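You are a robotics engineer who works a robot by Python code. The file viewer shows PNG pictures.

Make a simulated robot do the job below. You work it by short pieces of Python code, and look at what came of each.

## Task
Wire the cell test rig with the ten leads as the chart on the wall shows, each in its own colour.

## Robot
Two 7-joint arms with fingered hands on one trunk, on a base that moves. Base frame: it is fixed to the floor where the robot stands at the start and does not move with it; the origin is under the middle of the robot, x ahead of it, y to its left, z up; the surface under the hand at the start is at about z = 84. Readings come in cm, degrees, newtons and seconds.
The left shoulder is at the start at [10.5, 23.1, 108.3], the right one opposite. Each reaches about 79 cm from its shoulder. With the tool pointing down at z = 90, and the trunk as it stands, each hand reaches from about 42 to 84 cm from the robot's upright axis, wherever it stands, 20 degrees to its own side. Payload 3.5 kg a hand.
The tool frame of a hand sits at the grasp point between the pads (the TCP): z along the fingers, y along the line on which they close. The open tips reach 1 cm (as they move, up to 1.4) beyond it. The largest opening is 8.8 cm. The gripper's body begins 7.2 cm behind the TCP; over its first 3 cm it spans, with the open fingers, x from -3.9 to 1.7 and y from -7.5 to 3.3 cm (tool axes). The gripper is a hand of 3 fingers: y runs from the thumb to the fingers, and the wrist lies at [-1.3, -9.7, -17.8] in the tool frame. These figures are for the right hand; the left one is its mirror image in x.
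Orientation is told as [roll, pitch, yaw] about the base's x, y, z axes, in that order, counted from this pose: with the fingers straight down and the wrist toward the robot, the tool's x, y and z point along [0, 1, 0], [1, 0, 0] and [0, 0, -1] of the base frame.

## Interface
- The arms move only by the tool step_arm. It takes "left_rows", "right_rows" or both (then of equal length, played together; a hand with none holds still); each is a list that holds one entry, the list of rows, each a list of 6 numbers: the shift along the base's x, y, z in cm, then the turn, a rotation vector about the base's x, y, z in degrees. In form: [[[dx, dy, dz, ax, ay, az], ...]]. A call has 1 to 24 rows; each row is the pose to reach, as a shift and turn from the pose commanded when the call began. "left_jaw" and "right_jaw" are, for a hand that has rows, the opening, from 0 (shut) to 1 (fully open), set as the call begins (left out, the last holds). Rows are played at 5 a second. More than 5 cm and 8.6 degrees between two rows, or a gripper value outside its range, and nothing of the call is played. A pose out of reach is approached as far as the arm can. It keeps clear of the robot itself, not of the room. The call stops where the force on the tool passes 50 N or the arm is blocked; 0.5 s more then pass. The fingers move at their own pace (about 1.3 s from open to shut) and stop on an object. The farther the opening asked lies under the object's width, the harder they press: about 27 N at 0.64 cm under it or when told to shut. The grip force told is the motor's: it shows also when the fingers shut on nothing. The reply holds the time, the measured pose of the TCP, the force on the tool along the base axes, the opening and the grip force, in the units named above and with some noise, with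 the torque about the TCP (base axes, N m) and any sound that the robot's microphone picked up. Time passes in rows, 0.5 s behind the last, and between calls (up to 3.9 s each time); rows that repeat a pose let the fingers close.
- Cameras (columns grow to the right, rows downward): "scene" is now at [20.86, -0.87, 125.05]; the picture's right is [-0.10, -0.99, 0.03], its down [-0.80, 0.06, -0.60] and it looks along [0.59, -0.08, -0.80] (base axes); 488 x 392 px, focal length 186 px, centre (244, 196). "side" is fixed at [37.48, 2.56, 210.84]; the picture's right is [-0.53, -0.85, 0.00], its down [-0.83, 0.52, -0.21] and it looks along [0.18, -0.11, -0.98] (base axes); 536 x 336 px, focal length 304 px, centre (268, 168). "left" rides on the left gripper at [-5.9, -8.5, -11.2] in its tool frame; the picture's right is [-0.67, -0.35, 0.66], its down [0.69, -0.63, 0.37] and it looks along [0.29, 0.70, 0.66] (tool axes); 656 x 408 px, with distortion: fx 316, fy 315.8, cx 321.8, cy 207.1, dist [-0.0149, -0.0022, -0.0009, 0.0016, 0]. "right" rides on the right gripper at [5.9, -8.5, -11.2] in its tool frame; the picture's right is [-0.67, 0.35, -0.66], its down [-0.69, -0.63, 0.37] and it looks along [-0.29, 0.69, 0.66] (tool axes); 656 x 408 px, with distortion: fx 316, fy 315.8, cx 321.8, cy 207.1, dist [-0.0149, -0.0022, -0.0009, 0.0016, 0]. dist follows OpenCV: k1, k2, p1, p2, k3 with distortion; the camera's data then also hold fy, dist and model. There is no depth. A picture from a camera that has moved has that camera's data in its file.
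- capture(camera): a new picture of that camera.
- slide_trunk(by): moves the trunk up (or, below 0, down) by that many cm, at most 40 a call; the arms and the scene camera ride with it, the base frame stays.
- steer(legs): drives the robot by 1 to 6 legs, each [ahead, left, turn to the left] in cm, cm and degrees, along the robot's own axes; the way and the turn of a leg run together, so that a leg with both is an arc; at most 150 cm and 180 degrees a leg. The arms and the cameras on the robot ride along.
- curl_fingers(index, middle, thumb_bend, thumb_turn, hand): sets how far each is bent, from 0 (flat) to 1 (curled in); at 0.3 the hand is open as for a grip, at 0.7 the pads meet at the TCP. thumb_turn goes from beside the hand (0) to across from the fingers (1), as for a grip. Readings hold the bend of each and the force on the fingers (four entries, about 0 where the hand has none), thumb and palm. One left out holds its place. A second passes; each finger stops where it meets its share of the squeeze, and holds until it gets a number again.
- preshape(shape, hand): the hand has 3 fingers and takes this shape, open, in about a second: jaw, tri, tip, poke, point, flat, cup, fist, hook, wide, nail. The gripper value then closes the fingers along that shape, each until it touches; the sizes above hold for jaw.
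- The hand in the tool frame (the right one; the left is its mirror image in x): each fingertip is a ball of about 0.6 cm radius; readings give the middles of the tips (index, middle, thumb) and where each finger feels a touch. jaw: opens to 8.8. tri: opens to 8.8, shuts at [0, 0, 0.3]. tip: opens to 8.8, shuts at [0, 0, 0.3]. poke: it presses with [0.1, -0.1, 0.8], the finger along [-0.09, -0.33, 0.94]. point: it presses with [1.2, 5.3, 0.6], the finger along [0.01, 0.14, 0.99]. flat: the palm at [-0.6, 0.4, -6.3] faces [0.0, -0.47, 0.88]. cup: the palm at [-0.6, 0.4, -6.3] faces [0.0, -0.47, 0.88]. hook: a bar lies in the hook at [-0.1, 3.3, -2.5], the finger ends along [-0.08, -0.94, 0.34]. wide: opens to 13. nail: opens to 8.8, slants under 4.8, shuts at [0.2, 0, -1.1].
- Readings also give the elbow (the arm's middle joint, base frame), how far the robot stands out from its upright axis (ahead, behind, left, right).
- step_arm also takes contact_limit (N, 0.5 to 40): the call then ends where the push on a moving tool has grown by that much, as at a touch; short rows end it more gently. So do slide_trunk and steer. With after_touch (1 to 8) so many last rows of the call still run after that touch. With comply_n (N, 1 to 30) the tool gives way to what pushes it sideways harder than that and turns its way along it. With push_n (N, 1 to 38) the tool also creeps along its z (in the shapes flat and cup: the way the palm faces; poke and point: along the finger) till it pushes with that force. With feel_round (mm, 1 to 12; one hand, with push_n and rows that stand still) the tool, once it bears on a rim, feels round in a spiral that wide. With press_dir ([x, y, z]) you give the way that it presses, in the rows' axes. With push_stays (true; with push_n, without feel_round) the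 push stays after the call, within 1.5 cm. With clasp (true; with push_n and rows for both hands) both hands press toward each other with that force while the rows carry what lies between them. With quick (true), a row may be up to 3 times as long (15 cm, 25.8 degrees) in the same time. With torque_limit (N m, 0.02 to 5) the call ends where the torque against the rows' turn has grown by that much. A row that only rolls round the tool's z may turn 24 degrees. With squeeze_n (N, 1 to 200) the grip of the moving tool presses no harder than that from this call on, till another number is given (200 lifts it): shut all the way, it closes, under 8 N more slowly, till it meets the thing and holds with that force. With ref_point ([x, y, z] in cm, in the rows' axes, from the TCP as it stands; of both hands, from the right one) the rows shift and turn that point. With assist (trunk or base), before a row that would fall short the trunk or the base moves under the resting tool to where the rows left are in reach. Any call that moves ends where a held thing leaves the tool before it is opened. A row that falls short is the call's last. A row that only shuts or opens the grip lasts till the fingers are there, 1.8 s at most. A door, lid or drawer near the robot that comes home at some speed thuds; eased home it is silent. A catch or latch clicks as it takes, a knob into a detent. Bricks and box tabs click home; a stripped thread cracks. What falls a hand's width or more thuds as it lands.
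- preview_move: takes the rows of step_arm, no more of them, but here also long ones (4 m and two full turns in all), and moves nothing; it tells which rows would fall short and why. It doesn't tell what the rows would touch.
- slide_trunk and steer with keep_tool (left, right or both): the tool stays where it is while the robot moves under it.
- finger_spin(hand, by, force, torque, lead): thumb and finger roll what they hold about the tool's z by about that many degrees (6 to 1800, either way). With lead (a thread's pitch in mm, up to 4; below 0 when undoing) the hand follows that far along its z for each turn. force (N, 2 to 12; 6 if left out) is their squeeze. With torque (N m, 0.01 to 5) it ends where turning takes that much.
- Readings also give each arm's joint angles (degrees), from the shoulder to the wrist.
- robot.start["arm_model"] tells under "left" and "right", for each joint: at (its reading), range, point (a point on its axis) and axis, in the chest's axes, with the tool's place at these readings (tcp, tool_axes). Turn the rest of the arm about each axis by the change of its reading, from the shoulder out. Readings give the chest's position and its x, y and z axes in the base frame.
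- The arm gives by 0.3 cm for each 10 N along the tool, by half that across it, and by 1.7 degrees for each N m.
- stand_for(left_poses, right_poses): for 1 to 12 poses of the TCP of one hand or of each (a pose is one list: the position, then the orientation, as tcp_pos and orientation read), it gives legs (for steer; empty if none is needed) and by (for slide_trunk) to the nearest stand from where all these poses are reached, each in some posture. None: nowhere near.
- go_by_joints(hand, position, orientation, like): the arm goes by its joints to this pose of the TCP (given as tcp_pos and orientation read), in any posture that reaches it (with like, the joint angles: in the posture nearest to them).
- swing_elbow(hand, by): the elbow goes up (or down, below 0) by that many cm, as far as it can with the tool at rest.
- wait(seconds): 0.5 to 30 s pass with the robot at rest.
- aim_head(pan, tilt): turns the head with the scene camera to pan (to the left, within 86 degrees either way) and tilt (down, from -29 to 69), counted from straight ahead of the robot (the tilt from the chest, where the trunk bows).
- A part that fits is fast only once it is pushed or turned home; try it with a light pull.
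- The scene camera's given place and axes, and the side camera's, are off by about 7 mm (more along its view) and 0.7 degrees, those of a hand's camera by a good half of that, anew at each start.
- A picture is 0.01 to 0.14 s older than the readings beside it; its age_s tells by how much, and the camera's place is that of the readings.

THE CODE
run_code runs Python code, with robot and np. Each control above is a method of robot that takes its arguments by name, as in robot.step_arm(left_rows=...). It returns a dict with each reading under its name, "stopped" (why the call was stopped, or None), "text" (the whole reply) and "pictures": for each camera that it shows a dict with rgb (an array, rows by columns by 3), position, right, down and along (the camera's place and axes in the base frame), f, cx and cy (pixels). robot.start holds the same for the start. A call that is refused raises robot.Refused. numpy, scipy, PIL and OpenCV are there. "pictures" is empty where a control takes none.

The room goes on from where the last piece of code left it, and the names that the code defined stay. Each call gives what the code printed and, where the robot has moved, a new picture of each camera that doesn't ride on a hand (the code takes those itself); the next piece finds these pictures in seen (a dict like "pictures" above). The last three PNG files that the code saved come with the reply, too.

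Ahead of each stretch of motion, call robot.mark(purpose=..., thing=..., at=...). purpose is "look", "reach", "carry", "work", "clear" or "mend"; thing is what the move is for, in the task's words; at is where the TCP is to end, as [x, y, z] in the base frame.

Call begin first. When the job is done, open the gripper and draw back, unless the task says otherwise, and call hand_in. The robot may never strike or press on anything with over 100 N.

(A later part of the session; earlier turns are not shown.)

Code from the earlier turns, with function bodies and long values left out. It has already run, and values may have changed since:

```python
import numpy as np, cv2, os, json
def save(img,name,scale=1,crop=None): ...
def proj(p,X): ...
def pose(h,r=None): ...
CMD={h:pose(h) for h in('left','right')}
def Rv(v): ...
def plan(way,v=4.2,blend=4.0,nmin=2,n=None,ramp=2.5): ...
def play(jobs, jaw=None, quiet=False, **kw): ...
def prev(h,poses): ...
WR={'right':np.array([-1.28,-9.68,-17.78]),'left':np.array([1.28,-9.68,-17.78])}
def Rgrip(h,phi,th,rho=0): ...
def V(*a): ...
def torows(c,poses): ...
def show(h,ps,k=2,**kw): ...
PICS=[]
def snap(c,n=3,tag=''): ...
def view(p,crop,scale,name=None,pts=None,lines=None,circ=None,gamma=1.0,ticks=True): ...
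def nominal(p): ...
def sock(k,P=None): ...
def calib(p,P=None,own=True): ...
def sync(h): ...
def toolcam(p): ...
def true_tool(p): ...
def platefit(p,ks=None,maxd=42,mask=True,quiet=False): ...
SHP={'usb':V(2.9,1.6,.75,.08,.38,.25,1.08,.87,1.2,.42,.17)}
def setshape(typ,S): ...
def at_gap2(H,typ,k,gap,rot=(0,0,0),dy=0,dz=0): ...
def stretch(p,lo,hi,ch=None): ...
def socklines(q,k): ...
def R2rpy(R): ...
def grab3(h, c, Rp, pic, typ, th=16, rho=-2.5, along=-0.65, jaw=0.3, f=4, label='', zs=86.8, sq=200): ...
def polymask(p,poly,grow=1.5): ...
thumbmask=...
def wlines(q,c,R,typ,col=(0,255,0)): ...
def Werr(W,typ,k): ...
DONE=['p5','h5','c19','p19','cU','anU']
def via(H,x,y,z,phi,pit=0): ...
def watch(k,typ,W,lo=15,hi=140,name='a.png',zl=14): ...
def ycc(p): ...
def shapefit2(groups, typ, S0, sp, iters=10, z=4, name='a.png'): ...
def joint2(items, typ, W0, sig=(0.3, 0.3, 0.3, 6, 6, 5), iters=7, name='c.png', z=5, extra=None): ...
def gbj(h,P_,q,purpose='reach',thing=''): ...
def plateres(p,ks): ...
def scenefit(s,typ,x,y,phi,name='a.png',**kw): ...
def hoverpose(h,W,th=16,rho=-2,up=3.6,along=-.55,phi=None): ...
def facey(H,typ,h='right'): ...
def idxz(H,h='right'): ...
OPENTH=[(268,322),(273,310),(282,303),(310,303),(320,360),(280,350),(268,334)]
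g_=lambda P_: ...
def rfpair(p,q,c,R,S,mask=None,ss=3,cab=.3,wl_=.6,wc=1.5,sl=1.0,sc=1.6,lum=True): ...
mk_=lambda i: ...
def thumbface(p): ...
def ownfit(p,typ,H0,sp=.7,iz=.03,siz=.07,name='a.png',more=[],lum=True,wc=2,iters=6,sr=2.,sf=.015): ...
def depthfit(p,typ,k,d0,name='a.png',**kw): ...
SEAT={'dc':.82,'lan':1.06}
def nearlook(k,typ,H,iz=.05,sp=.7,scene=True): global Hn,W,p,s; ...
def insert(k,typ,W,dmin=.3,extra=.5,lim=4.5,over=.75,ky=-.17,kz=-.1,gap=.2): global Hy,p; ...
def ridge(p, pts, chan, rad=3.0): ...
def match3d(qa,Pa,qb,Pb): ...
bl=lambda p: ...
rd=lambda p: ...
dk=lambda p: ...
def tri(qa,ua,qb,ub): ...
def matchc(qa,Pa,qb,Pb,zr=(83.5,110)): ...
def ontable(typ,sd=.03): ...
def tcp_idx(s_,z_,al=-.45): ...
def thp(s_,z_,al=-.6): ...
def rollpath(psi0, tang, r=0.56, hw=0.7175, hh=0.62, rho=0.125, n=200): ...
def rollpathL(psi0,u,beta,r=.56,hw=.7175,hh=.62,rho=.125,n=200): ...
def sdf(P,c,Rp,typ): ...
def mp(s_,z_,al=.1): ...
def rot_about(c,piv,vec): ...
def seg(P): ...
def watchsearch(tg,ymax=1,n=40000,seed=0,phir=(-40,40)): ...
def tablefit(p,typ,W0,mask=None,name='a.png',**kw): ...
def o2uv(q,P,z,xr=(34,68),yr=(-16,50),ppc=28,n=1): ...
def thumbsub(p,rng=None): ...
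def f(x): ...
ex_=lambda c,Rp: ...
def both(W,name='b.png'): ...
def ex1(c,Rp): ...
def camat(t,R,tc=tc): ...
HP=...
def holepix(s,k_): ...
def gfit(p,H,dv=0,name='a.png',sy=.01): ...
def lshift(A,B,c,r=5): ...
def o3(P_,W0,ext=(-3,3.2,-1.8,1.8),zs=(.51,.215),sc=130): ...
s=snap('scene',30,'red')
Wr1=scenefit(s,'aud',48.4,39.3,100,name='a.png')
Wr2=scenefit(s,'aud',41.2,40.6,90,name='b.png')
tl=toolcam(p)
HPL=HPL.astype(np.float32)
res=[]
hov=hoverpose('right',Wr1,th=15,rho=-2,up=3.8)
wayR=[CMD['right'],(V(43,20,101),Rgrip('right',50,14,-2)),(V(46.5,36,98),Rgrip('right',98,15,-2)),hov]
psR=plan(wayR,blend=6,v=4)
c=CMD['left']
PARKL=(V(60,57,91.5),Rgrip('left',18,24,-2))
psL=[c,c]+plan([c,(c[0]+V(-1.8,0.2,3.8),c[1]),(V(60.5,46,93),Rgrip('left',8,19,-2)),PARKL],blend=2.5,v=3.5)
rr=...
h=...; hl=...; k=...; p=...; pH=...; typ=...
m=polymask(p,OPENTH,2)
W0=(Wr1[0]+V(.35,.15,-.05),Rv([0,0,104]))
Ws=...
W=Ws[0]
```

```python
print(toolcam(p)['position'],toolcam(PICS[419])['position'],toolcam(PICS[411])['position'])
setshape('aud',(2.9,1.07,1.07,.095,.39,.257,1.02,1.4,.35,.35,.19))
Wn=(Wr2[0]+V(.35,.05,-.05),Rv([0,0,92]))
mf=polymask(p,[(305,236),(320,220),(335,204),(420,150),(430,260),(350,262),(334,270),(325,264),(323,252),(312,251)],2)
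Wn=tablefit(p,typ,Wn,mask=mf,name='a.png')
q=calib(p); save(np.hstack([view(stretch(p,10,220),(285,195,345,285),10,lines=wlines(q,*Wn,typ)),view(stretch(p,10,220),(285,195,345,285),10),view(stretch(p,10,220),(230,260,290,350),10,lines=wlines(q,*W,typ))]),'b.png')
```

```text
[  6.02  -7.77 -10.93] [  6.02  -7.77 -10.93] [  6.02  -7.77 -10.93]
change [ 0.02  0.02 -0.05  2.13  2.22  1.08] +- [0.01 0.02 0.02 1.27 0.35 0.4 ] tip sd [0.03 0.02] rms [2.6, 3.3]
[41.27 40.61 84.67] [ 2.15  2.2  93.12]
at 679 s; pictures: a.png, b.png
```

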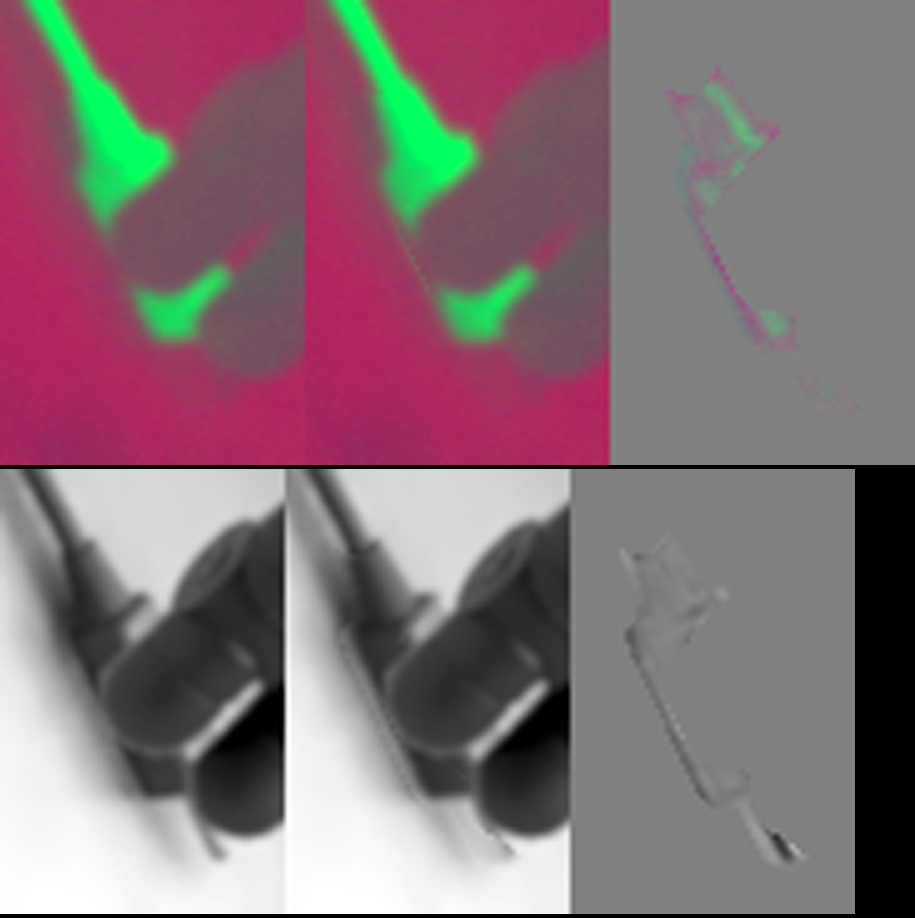

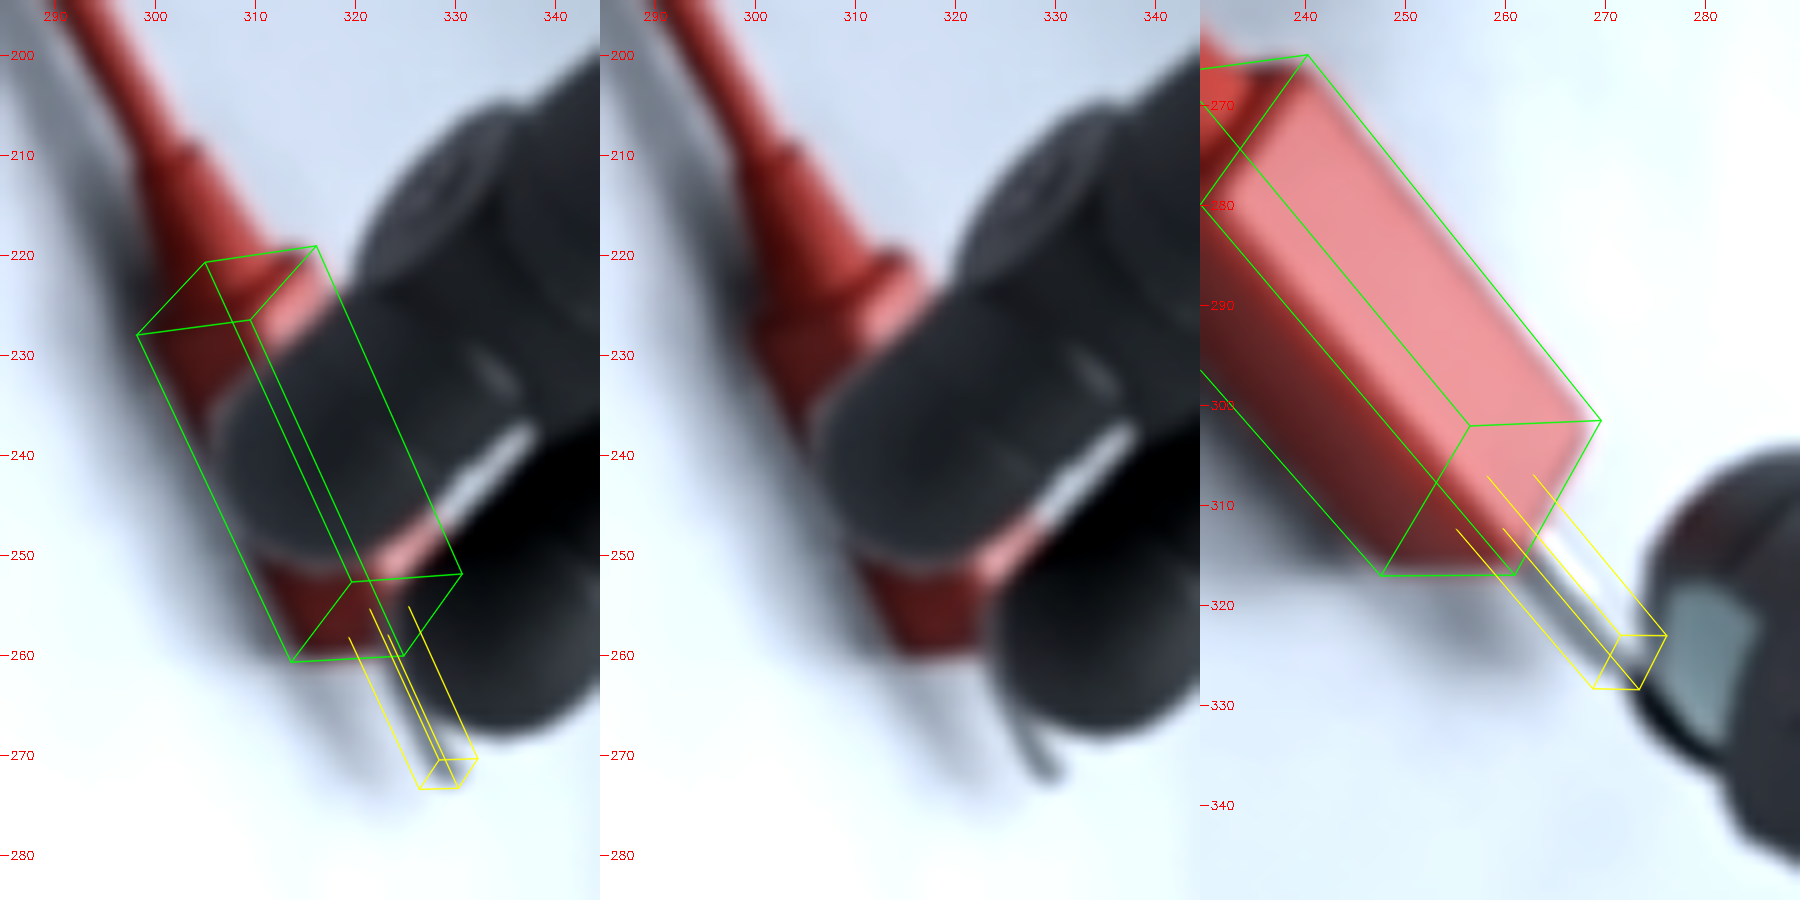

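```python
print(p['r'].get('right_tcp_pos'),p['position'],nominal(p)['position'],p['spread'])
rr=robot.capture(camera='right'); print(rr.get('right_tcp_pos'),rr['pictures']['right']['position'])
o_=PICS[419]; print(o_['position']-nominal(o_)['position'], p['position']-nominal(p)['position'])
```

```text
None [58.8  32.98 98.12] [58.86 32.89 98.09] [0. 0. 0.]
None [58.8  32.98 98.12]
[ 0.1  -0.07  0.04] [-0.06  0.09  0.03]
at 679 s; pictures: none, as the robot has not moved
```

```python
W=(V(W[0][0],W[0][1],84.73),Rv([0,0,R2rpy(W[1])[2]]))
p,Ht=grab3(h,*W,pH,typ,th=15,rho=-2,along=-.6,jaw=.26,label='red lead, first plug',sq=16)
H0_=(Ht[0]+V(-.1,thumbface(p)[0]-facey(Ht,typ,h),.03),Ht[1]); W,Hy=ownfit(p,typ,H0_,iz=.04,sr=1.2)
save(np.hstack([view(stretch(p,10,220),(255,215,365,325),8,lines=wlines(calib(p),*W,typ)),view(stretch(p,10,220),(255,215,365,325),8)]),'b.png')
```

```text
right tcp [48.78, 38.73, 85.15] [-15.0, -1.8, -168.4] F [-0.1, 0.2, 0.0] M [-0.02, -0.02, 0.01] w 2.44 g 0.0 ff [0.0, 0.0, 0.0, 0.0, 0.1, 0.0]
   q [109.9, 18.2, -96.9, 52.7, -76.1, 118.8, -5.5] elbow [40.4, 16.3, 109.05] tips [[0.44, 1.68, 0.28], [-0.92, 1.64, 0.25], [0.06, -1.77, 0.23]]
   stopped: stopped in row 10 (right hand): the force on the tool changed by as much as was asked; the commanded pose now lies on the row's line, as far along as the tool got | clock: 681.3 | right joints allow a turn about the tool's z of: [190.0, -360.0] | stopped in row 10 (right hand): the force on the tool changed by as much as was asked; the commanded pose now lies on the row's line, as far along as the tool got
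tips z [84.82 85.2  84.86]
right tcp [48.72, 38.72, 85.16] [-15.0, -1.9, -168.5] F [0.1, 2.4, 5.4] M [0.0, 0.02, 0.0] w 0.7 g 15.2 ff [14.7, 5.2, 0.0, 0.0, 14.9, 0.1]
   q [109.8, 18.1, -96.9, 52.6, -76.1, 118.8, -5.5] elbow [40.37, 16.48, 109.18] tips [[0.51, 0.87, 0.27], [-0.87, 0.71, 0.31], [0.18, -0.95, 0.16]]
   stopped: None | clock: 683.2 | right joints allow a turn about the tool's z of: [190.0, -360.0]
tips z [84.8  85.11 84.93] [[0.65, 0.65, 0.5], [-0.93, 0.35, 0.29], [-0.09, -0.68, 0.26]]
no plates
tips in plug [[-1.1, 0.95, 0.07], [0.24, 0.77, 0.38], [-0.82, -0.88, 0.2]]
change [-0.06 -0.06 -0.09  0.79  0.73 -4.25] +- [0.01 0.01 0.01 0.89 0.33 0.35] tip sd [0.03 0.03] rms [3.0, 2.9]
tips in plug [[-1.22, 0.95, 0.14], [0.13, 0.88, 0.47], [-0.8, -0.85, 0.3]]
thumb dx -0.01 score 0.76 face -0.647 want -0.64 idx z 0.081 rpy [ 0.76  0.76 97.38]
at 683 s; pictures: scene, side, a.png, b.png
```

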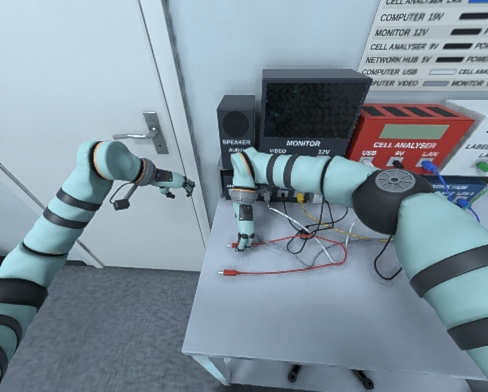

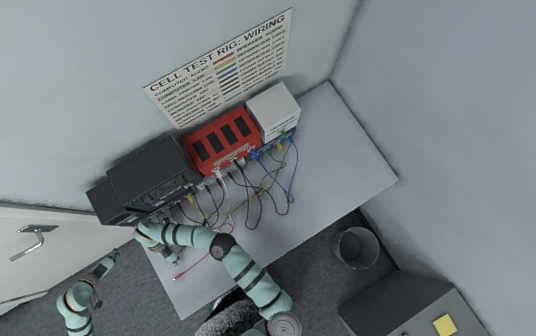

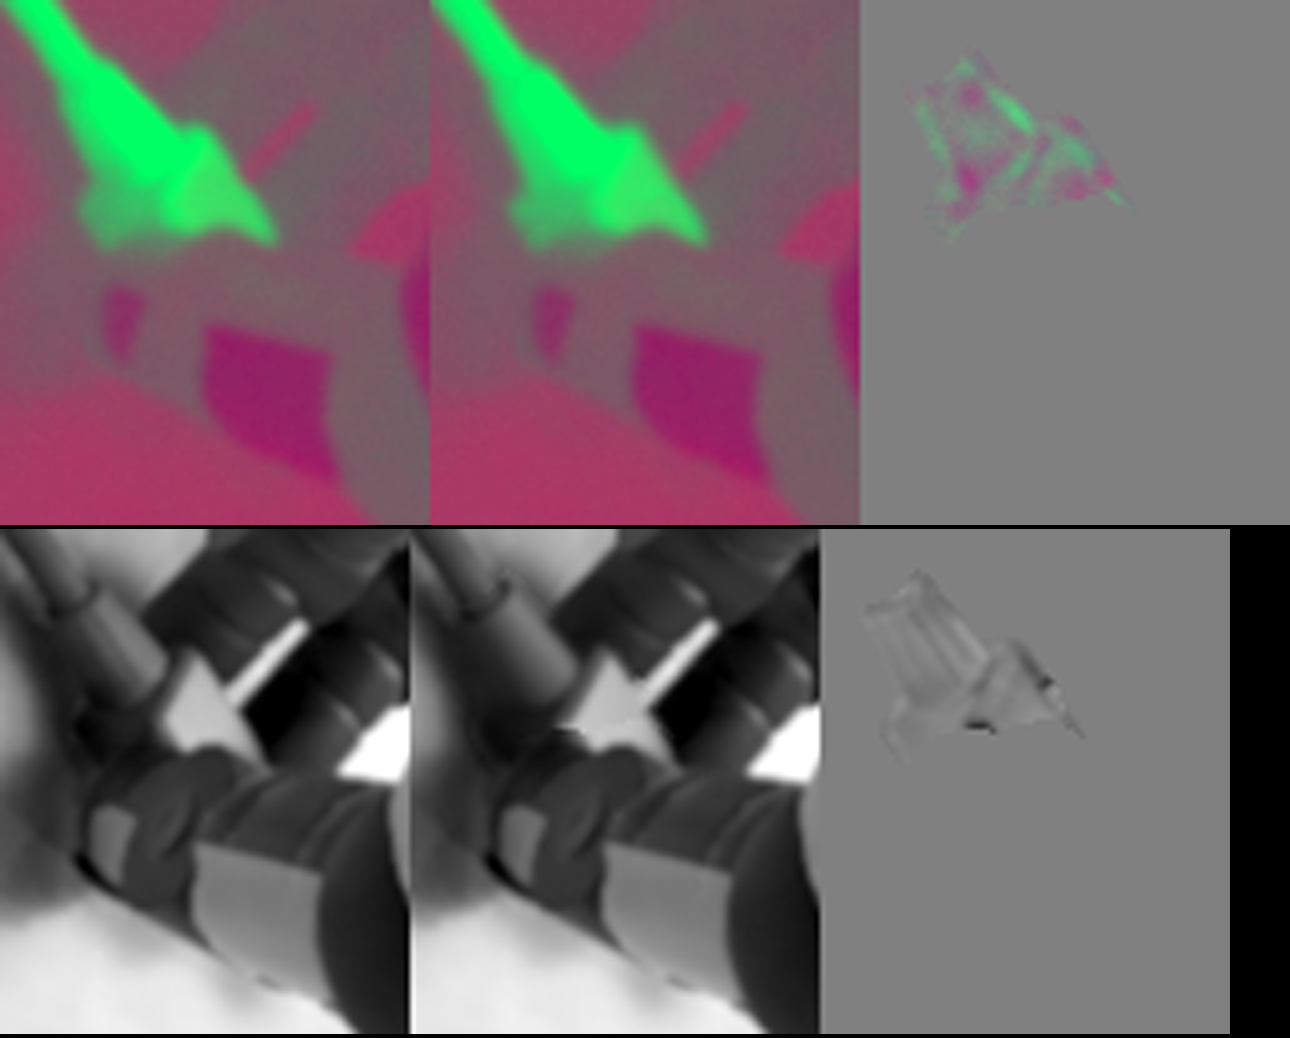

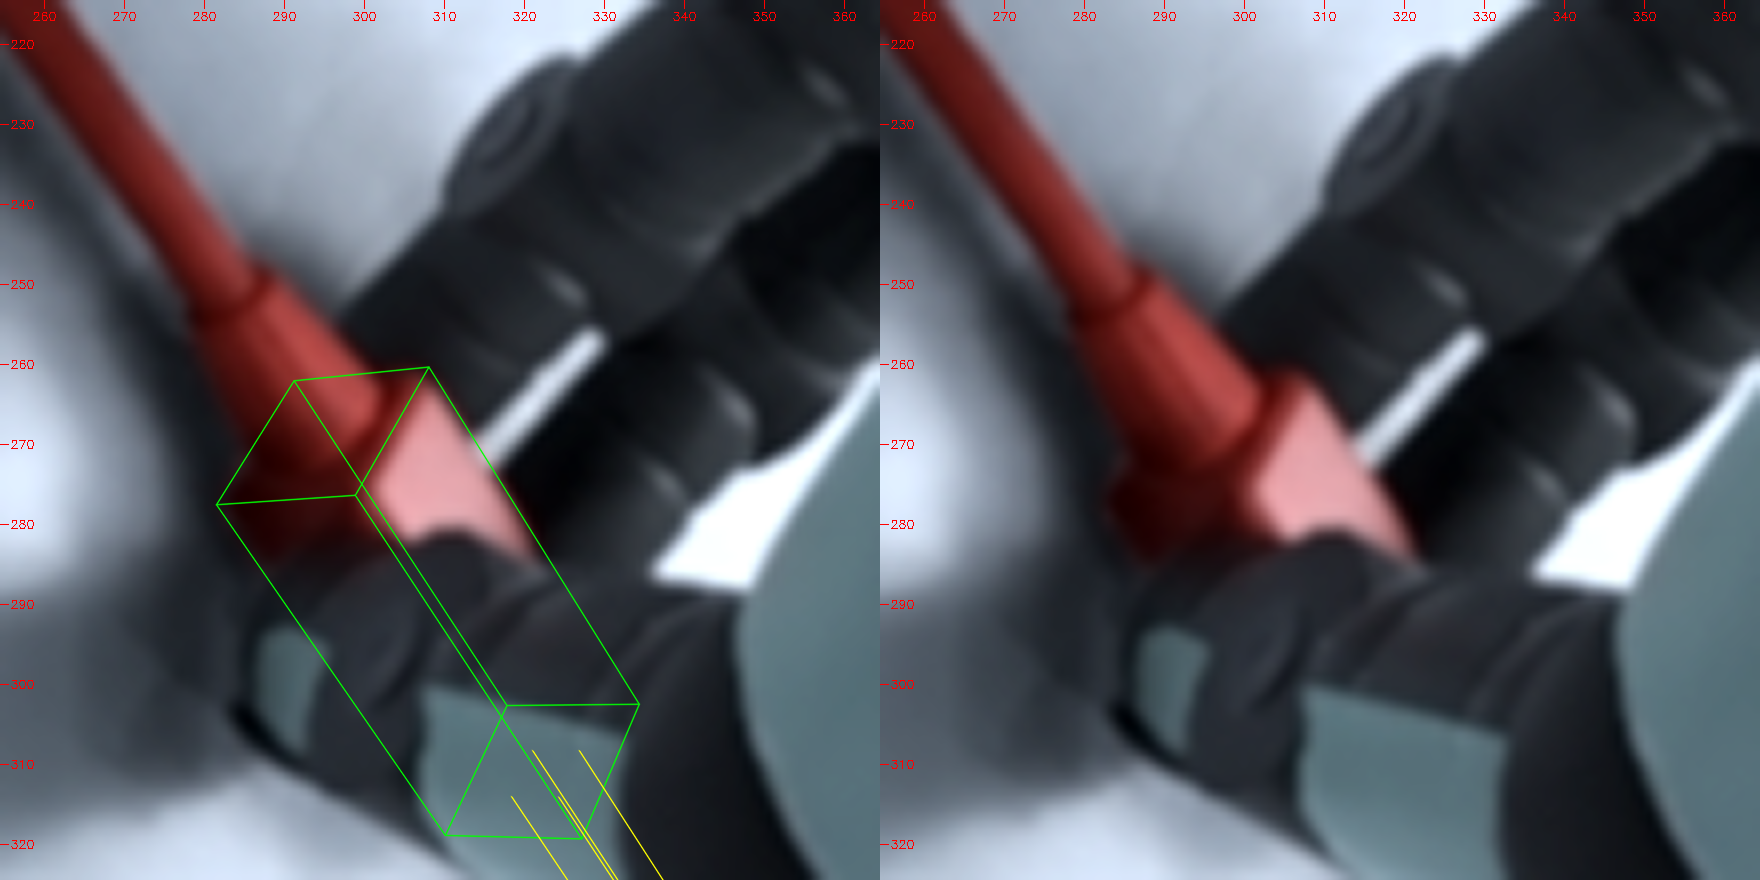

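```python
sync(h); SEAT['aud']=1.3
e=at_gap2(Hy,typ,k,.6)
way=[CMD[h],via(Hy,49,40.5,88,94),via(Hy,54.5,46.5,89,62),via(Hy,59.5,44,88.5,14),e]
ps=plan(way,blend=2.5,v=3.6); show(h,ps); rr=prev(h,ps)
```

```text
[48.9 39.5 87.7] [111.  19. -94.  51. -77. 120.  -3.] 0.0 el [ 40.  17. 110.] wr [ 59.  38. 105.]
[50.9 42.1 88.9] [110.  16. -90.  44. -75. 116.   9.] 0.0 el [ 40.  18. 109.] wr [ 61.  38. 106.]
[52.9 44.5 89.3] [109.  13. -85.  37. -74. 111.  21.] 0.0 el [ 40.  19. 109.] wr [ 61.  38. 107.]
[54.6 45.7 89.5] [107.  14. -81.  39. -73. 100.  37.] 0.0 el [ 40.  19. 108.] wr [ 62.  38. 107.]
[55.9 45.1 89.3] [105.  20. -77.  49. -73.  87.  56.] 0.0 el [ 41.  15. 108.] wr [ 61.  36. 107.]
[57.1 44.6 89.2] [103.  24. -76.  57. -75.  75.  74.] 0.0 el [ 41.  13. 107.] wr [ 60.  34. 106.]
[58.4 44.1 89.1] [102.  27. -76.  63. -78.  65.  93.] 0.0 el [ 41.  11. 108.] wr [ 59.  33. 106.]
[60.9 42.9 88.7] [103.  29. -79.  65. -82.  57. 109.] 0.0 el [ 41.  10. 108.] wr [ 59.  32. 106.]
[62.1 42.3 88.6] [103.  30. -80.  64. -83.  55. 115.] 0.0 el [ 41.  10. 108.] wr [ 59.  32. 106.]
18 rows; max step 1.98 6.49 6.49
every row is in reach
right fingertips at the last pose, as now bent (base frame): [[61.7, 43.1, 87.9], [63.0, 43.1, 88.3], [62.1, 41.3, 88.1]]
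at 683 s; pictures: scene, side
```

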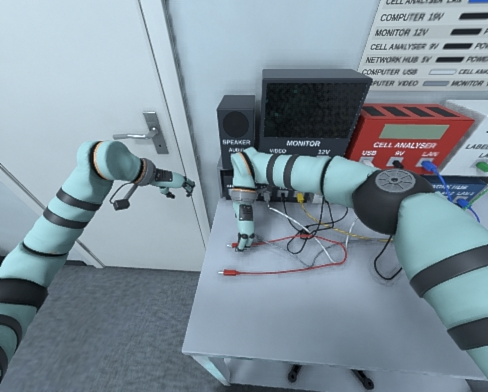

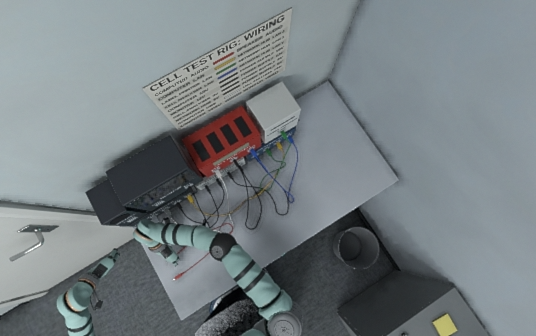

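```python
way=[CMD[h],via(Hy,48.6,40.5,88,94),via(Hy,52.7,46.3,89,60),via(Hy,58.8,44,88.5,14),e]
ps=plan(way,blend=2.5,v=3.6); wx=max((a+R@WR[h])[0] for a,R in ps); print('wrist x max',wx)
if wx<60.6:
    robot.mark(purpose='carry',thing='red plug to COMPUTER AUDIO',at=[round(float(x),1) for x in e[0]])
    r=play({h:ps})
    nearlook(k,typ,Hy,iz=.05); pl=snap(hl,24,'watch '+k); platefit(pl,maxd=60); watch(k,typ,W,lo=15,hi=200,name='c.png')
```

```text
wrist x max 59.802326177475315
right tcp [62.04, 42.21, 88.26] [-15.6, -1.0, 94.5] F [0.3, 0.0, 0.3] M [0.03, 0.02, 0.01] w 0.66 g 15.9 ff [8.8, 6.0, 0.0, 0.1, 14.9, 0.1]
   q [108.0, 30.5, -89.0, 65.7, -72.1, 48.8, 114.3] elbow [40.98, 9.89, 110.89] tips [[0.51, 0.87, 0.27], [-0.86, 0.81, 0.28], [0.02, -0.97, 0.15]]
   stopped: None | clock: 687.1 | right joints allow a turn about the tool's z of: [10.0, -30.0]
true-reading [0.05 0.13 0.07] rot [ 0.02  0.05 -0.03] {'cA': (9, 0.05)}
rigid (array([-0.58,  0.07, -0.23]), array([-0.06,  0.06,  0.38]))
change [ 0.06  0.03 -0.08 -0.67 -0.36  1.6 ] +- [0.01 0.01 0.01 0.73 0.34 0.32] tip sd [0.02 0.02] rms [4.2, 3.2]
tips in plug [[-1.25, 1.02, 0.23], [0.07, 1.0, 0.58], [-0.73, -0.81, 0.42]]
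thumb dx -0.02 score 0.92 face -0.698 want -0.71 idx z 0.178 rpy [-0.72 -0.29  1.98]
(array([-0.52,  0.11, -0.29]), array([-0.72, -0.3 ,  1.98]))
true-reading [-0.08 -0.19  0.07] rot [ 0.05  0.05 -0.05] {'spk': (20, 0.44), 'monV': (11, 1.0), 'cA': (17, 0.43), 'cV': (14, 0.54), 'cU': (7, 1.61), 'c19': (8, 0.41), 'cL': (13, 0.23)}
(array([-0.52,  0.11, -0.29]), array([-0.72, -0.3 ,  1.98]))
at 691 s; pictures: scene, side, a.png, b.png, c.png
```

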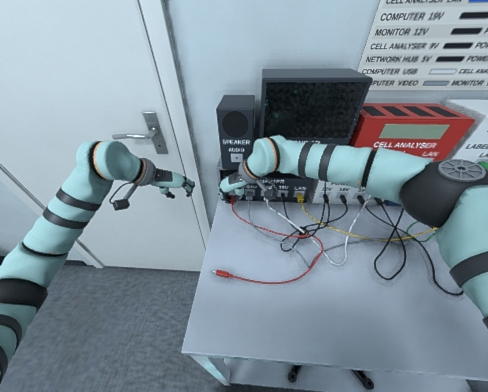

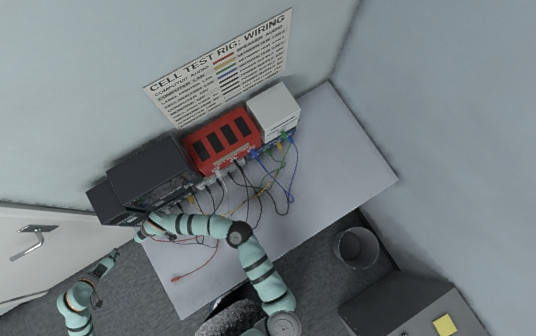

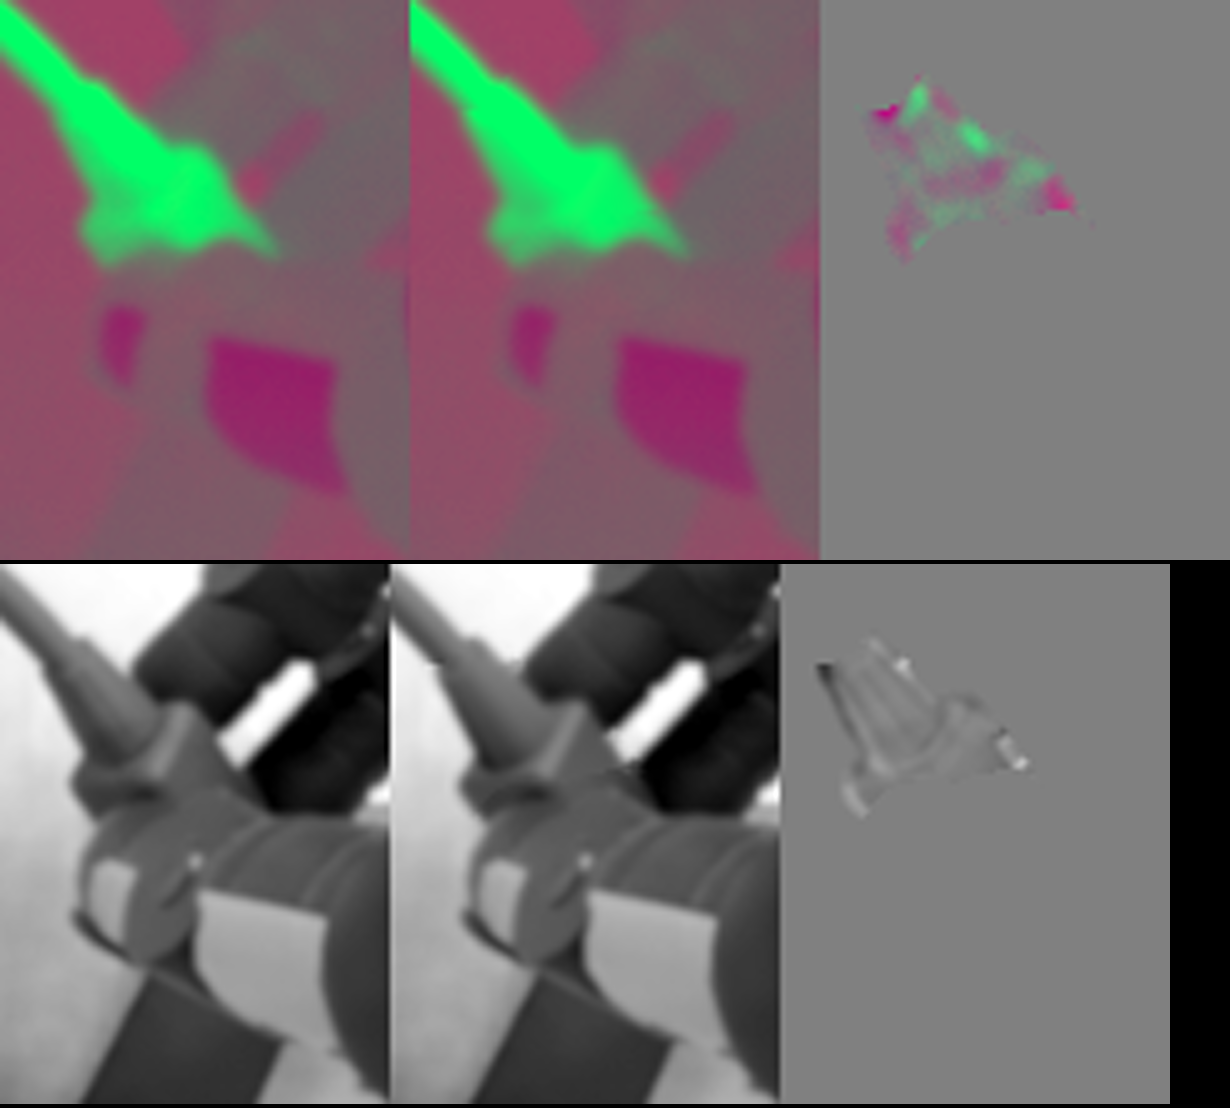

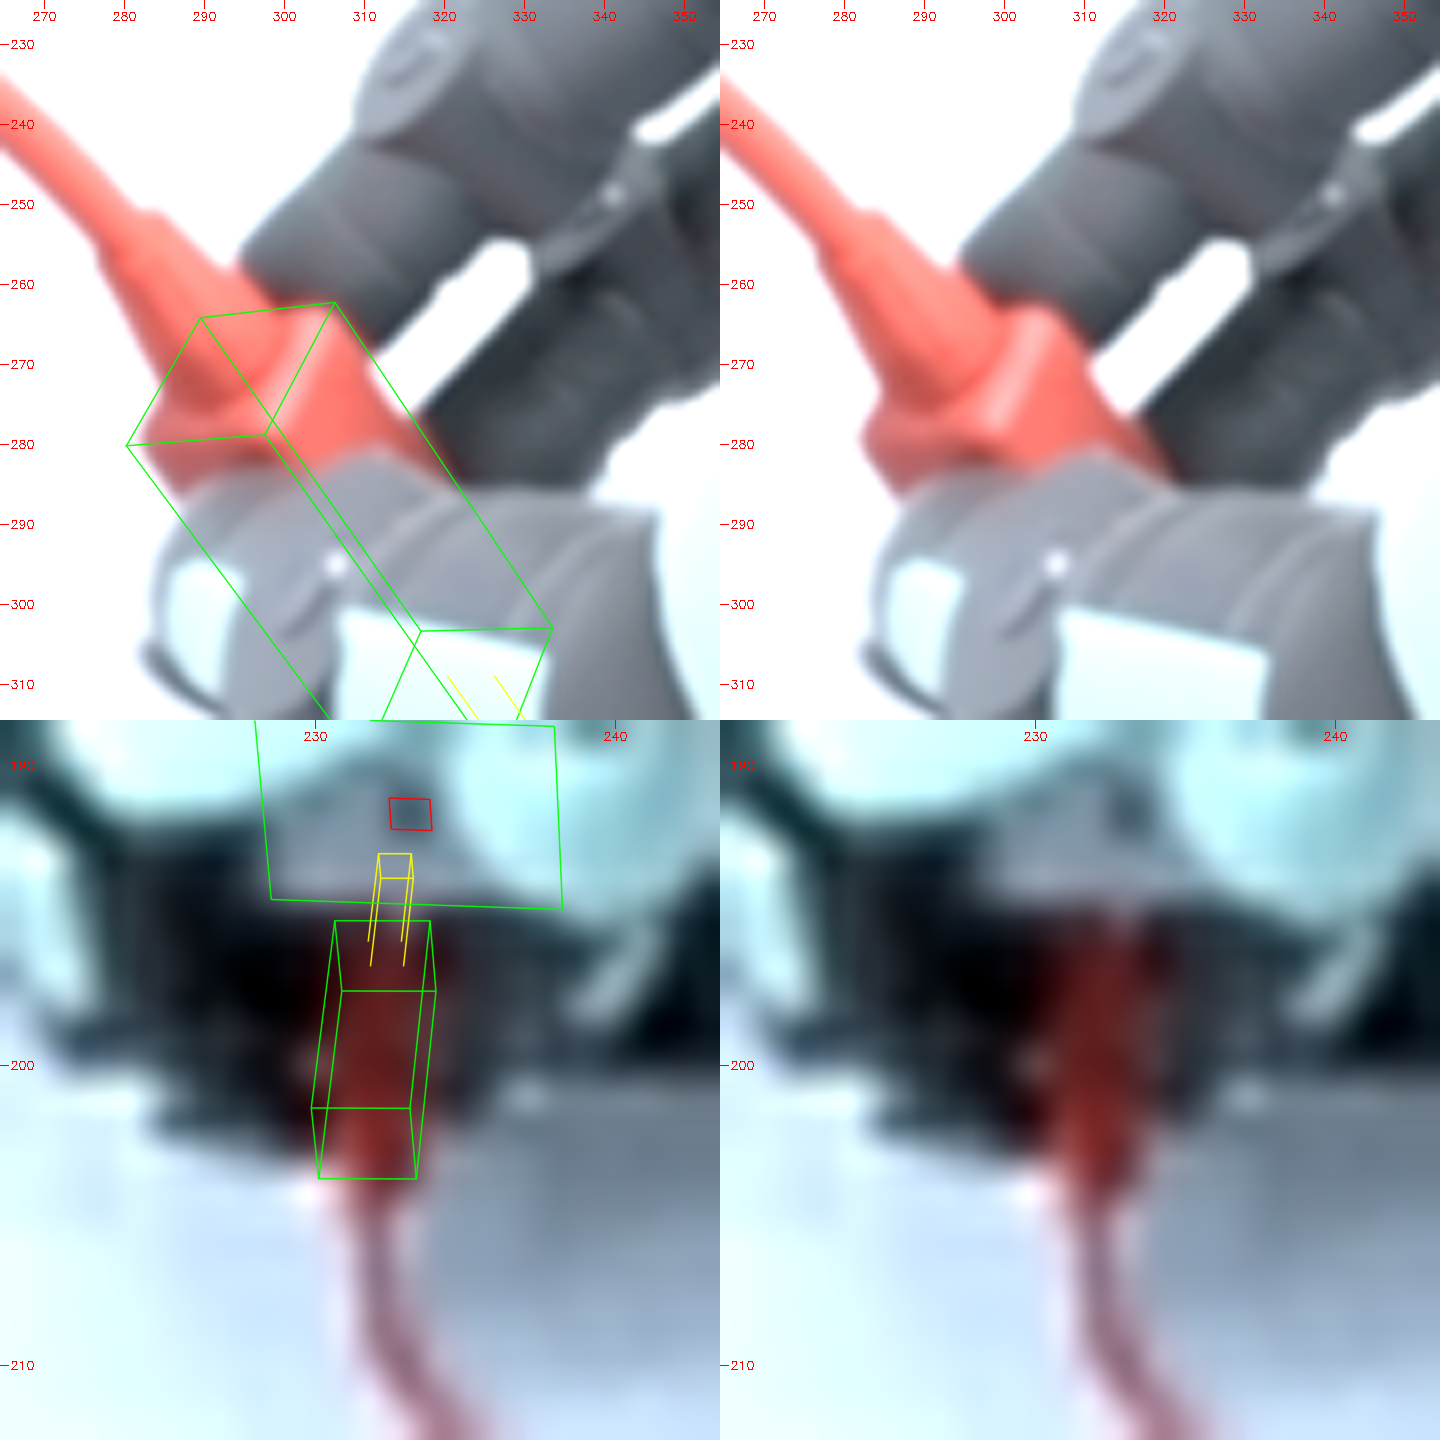

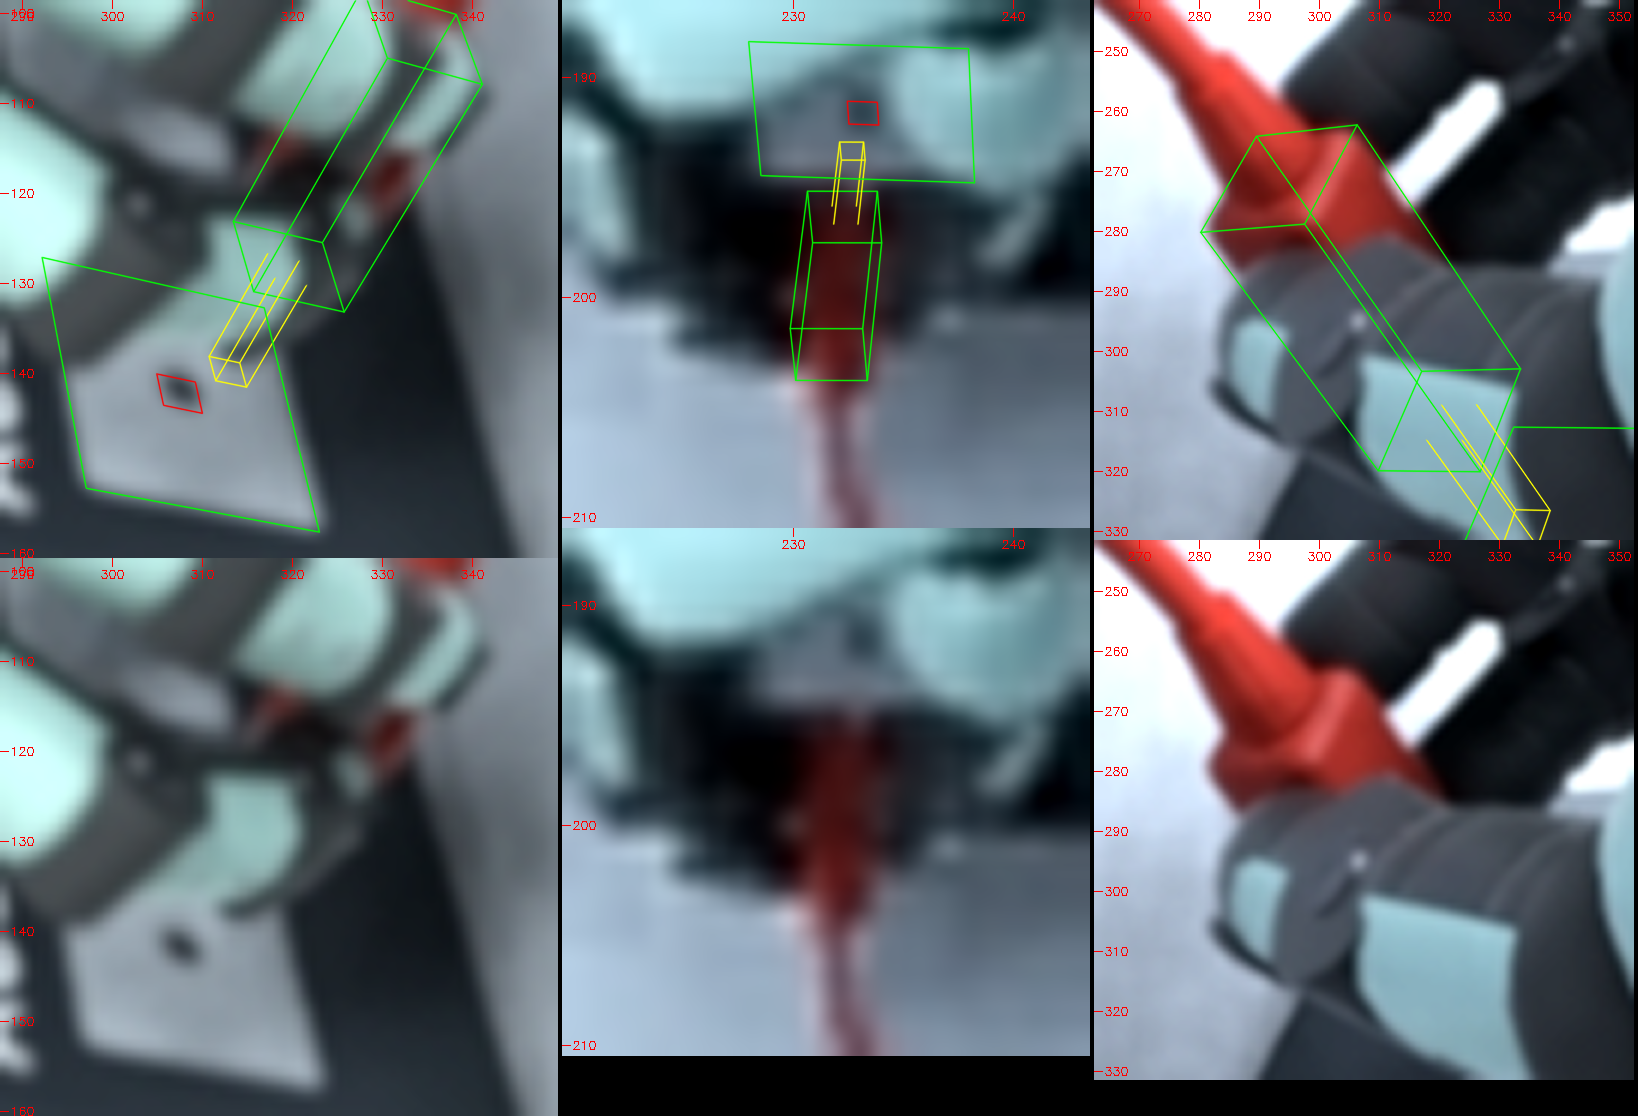

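```python
ql=calib(pl); cr=(295,120,335,160)
save(np.hstack([view(stretch(pl,70,150),cr,22,lines=wlines(ql,*W,typ)+socklines(ql,k)),view(stretch(pl,70,150),cr,22)]),'a.png')
G=pl['rgb'].astype(float).mean(2); print(G[134:147,304:321].round().astype(int))
```

```text
[[ 91 107 119 125 130 130 130 133 136 135 131 129 129 122 105  84  71]
 [114 126 132 135 135 134 136 138 138 135 126 119 110  96  82  72  68]
 [133 139 141 141 140 141 142 139 132 122 111 100  85  73  69  65  59]
 [139 141 140 139 140 142 142 133 114  94  82  74  70  72  74  63  50]
 [139 137 134 134 136 139 141 133 112  88  76  76  82  90  88  69  48]
 [135 130 123 121 125 134 140 138 126 110 101 101 104 108 100  77  51]
 [132 120 104  96 104 120 134 138 134 125 120 119 118 116 107  82  55]
 [130 115  91  72  77  99 122 133 133 128 125 124 122 119 109  89  62]
 [131 118  96  72  65  82 110 127 131 129 127 126 123 119 112  96  69]
 [131 125 111  94  83  89 110 125 130 129 128 127 123 118 114 101  74]
 [130 129 124 117 110 110 119 126 128 127 127 126 123 119 115 105  81]
 [130 130 129 128 125 124 126 128 127 126 126 126 123 120 117 110  91]
 [132 131 131 130 129 128 128 129 128 126 126 125 124 122 119 114  99]]
at 691 s; pictures: a.png
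```

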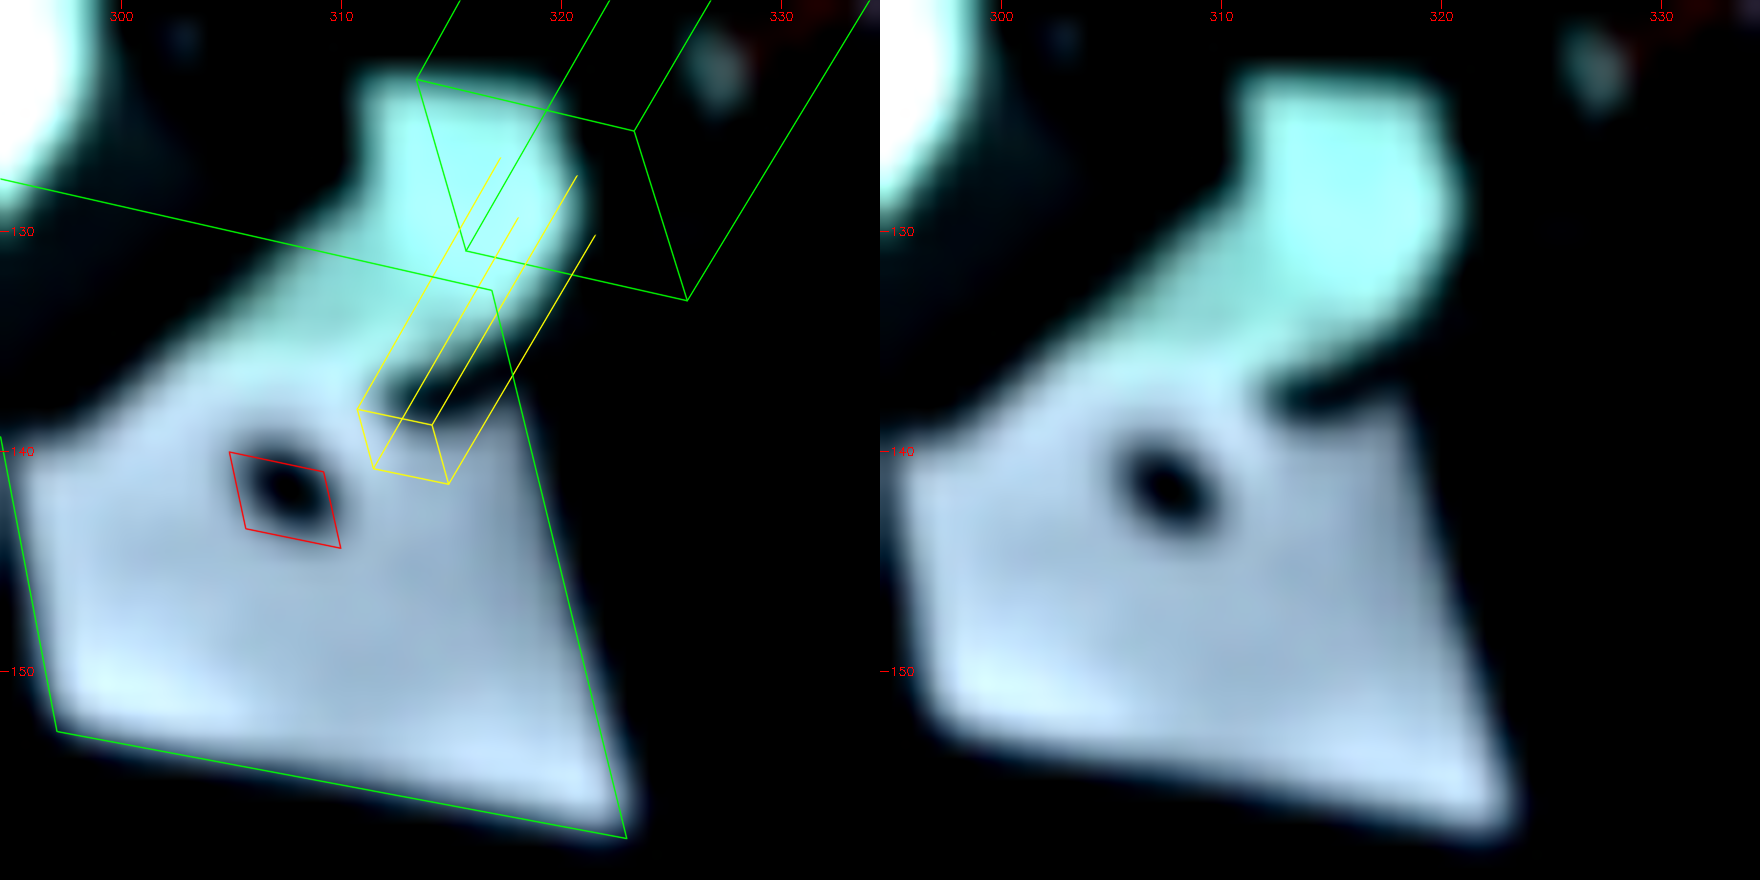

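```python
holepix(s,k)
print(proj(calib(s),[W[0]+W[1][:,0]*x for x in(2.85,2.2,1.45)]))
t_,R_=true_tool(p); fy=thumbface(p)[0]
def ex3(c,Rp):
    H=(R_.T@(c-t_),R_.T@Rp); return np.array([(facey(H,typ,h)-fy)/.04,(idxz(H,h)-.1)/.15])
W3=joint2([(p,thumbmask(p),dict(sl=1.0,wl_=.4,wc=2)),(s,None,dict(sc=1.2,ss=4,lum=False,wc=2))],typ,W,sig=(.4,.3,.3,2,2,4),extra=ex3,name='a.png',iters=6); print(Werr(W3,typ,k))
cr=(300,85,355,150)
save(np.hstack([view(stretch(pl,15,160),cr,14,lines=wlines(ql,*W3,typ)+socklines(ql,k)),view(stretch(pl,15,160),cr,14)]),'b.png')
```

```text
cA [233.19 191.64] rows from 189 cols from 227
[[177 173 170 166 154 138 112 114 143 163 144 142 104]
 [169 163 154 138 108  95  99 117 158 167 170 171 154]
 [150 127 112  93  98  97  75  99 154 163 162 158 145]
 [ 67  68  92  97 103  98  72  91 141 162 155 148 136]
 [ 33  58  90 105 105 103 101 101 112 150 152 145 133]
 [ 32  56  88 106 103 100 100 105 102 110 139 144 136]
 [ 25  31  41  48  53  55  75  52  50  53  67  88 115]
 [ 18  16  18  23  36  41  47  30  38  43  45  47  58]
 [ 15   6  15  17  30  42  42  32  38  43  50  49  69]
 [ 23  12   6  17  35  42  44  48  44  46  54  60  99]
 [ 36  26  19  30  43  43  48  50  43  50  64  53  61]
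 [ 34  21  28  56  47  42  42  51  41  51  64  57  57]
 [ 41  30  23  32  48  47  47  43  42  72 108  90  86]
 [ 59  54  33  32  60  52  57  71  68  84  85  86  89]]
[[232.7  193.37]
 [232.55 194.72]
 [232.36 196.3 ]]
numpy/_core/fromnumeric.py:3860: RuntimeWarning: Mean of empty slice.
  return _methods._mean(a, axis=axis, dtype=dtype,
numpy/_core/_methods.py:136: RuntimeWarning: invalid value encountered in divide
  ret = um.true_divide(
Traceback (most recent call last):
  File "code475", line 6, in <module>
    W3=joint2([(p,thumbmask(p),dict(sl=1.0,wl_=.4,wc=2)),(s,None,dict(sc=1.2,ss=4,lum=False,wc=2))],typ,W,sig=(.4,.3,.3,2,2,4),extra=ex3,name='a.png',iters=6); print(Werr(W3,typ,k))
  File "code244", line 8, in joint2
    x,C=rfit(rfs,un,np.zeros(6),[.02,.02,.02,1.2,.8,.8],pr,iters,scale=3.); c,R,_=un1(x)
        ~~~~^^^^^^^^^^^^^^^^^^^^^^^^^^^^^^^^^^^^^^^^^^^^^^^^^^^^^^^^^^^^^^
  File "code92", line 76, in rfit
    J=np.array(J).T; rr=np.r_[np.concatenate(r0),p0]; dx=-np.linalg.lstsq(J,rr,rcond=None)[0]; dx*=1.4 if it<iters-2 else 1; dx/=max(1,np.abs(dx/step).max()/6); x+=dx
                                                          ~~~~~~~~~~~~~~~^^^^^^^^^^^^^^^^^
numpy.linalg.LinAlgError: SVD did not converge in Linear Least Squares
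at 691 s; pictures: none, as the robot has not moved
```

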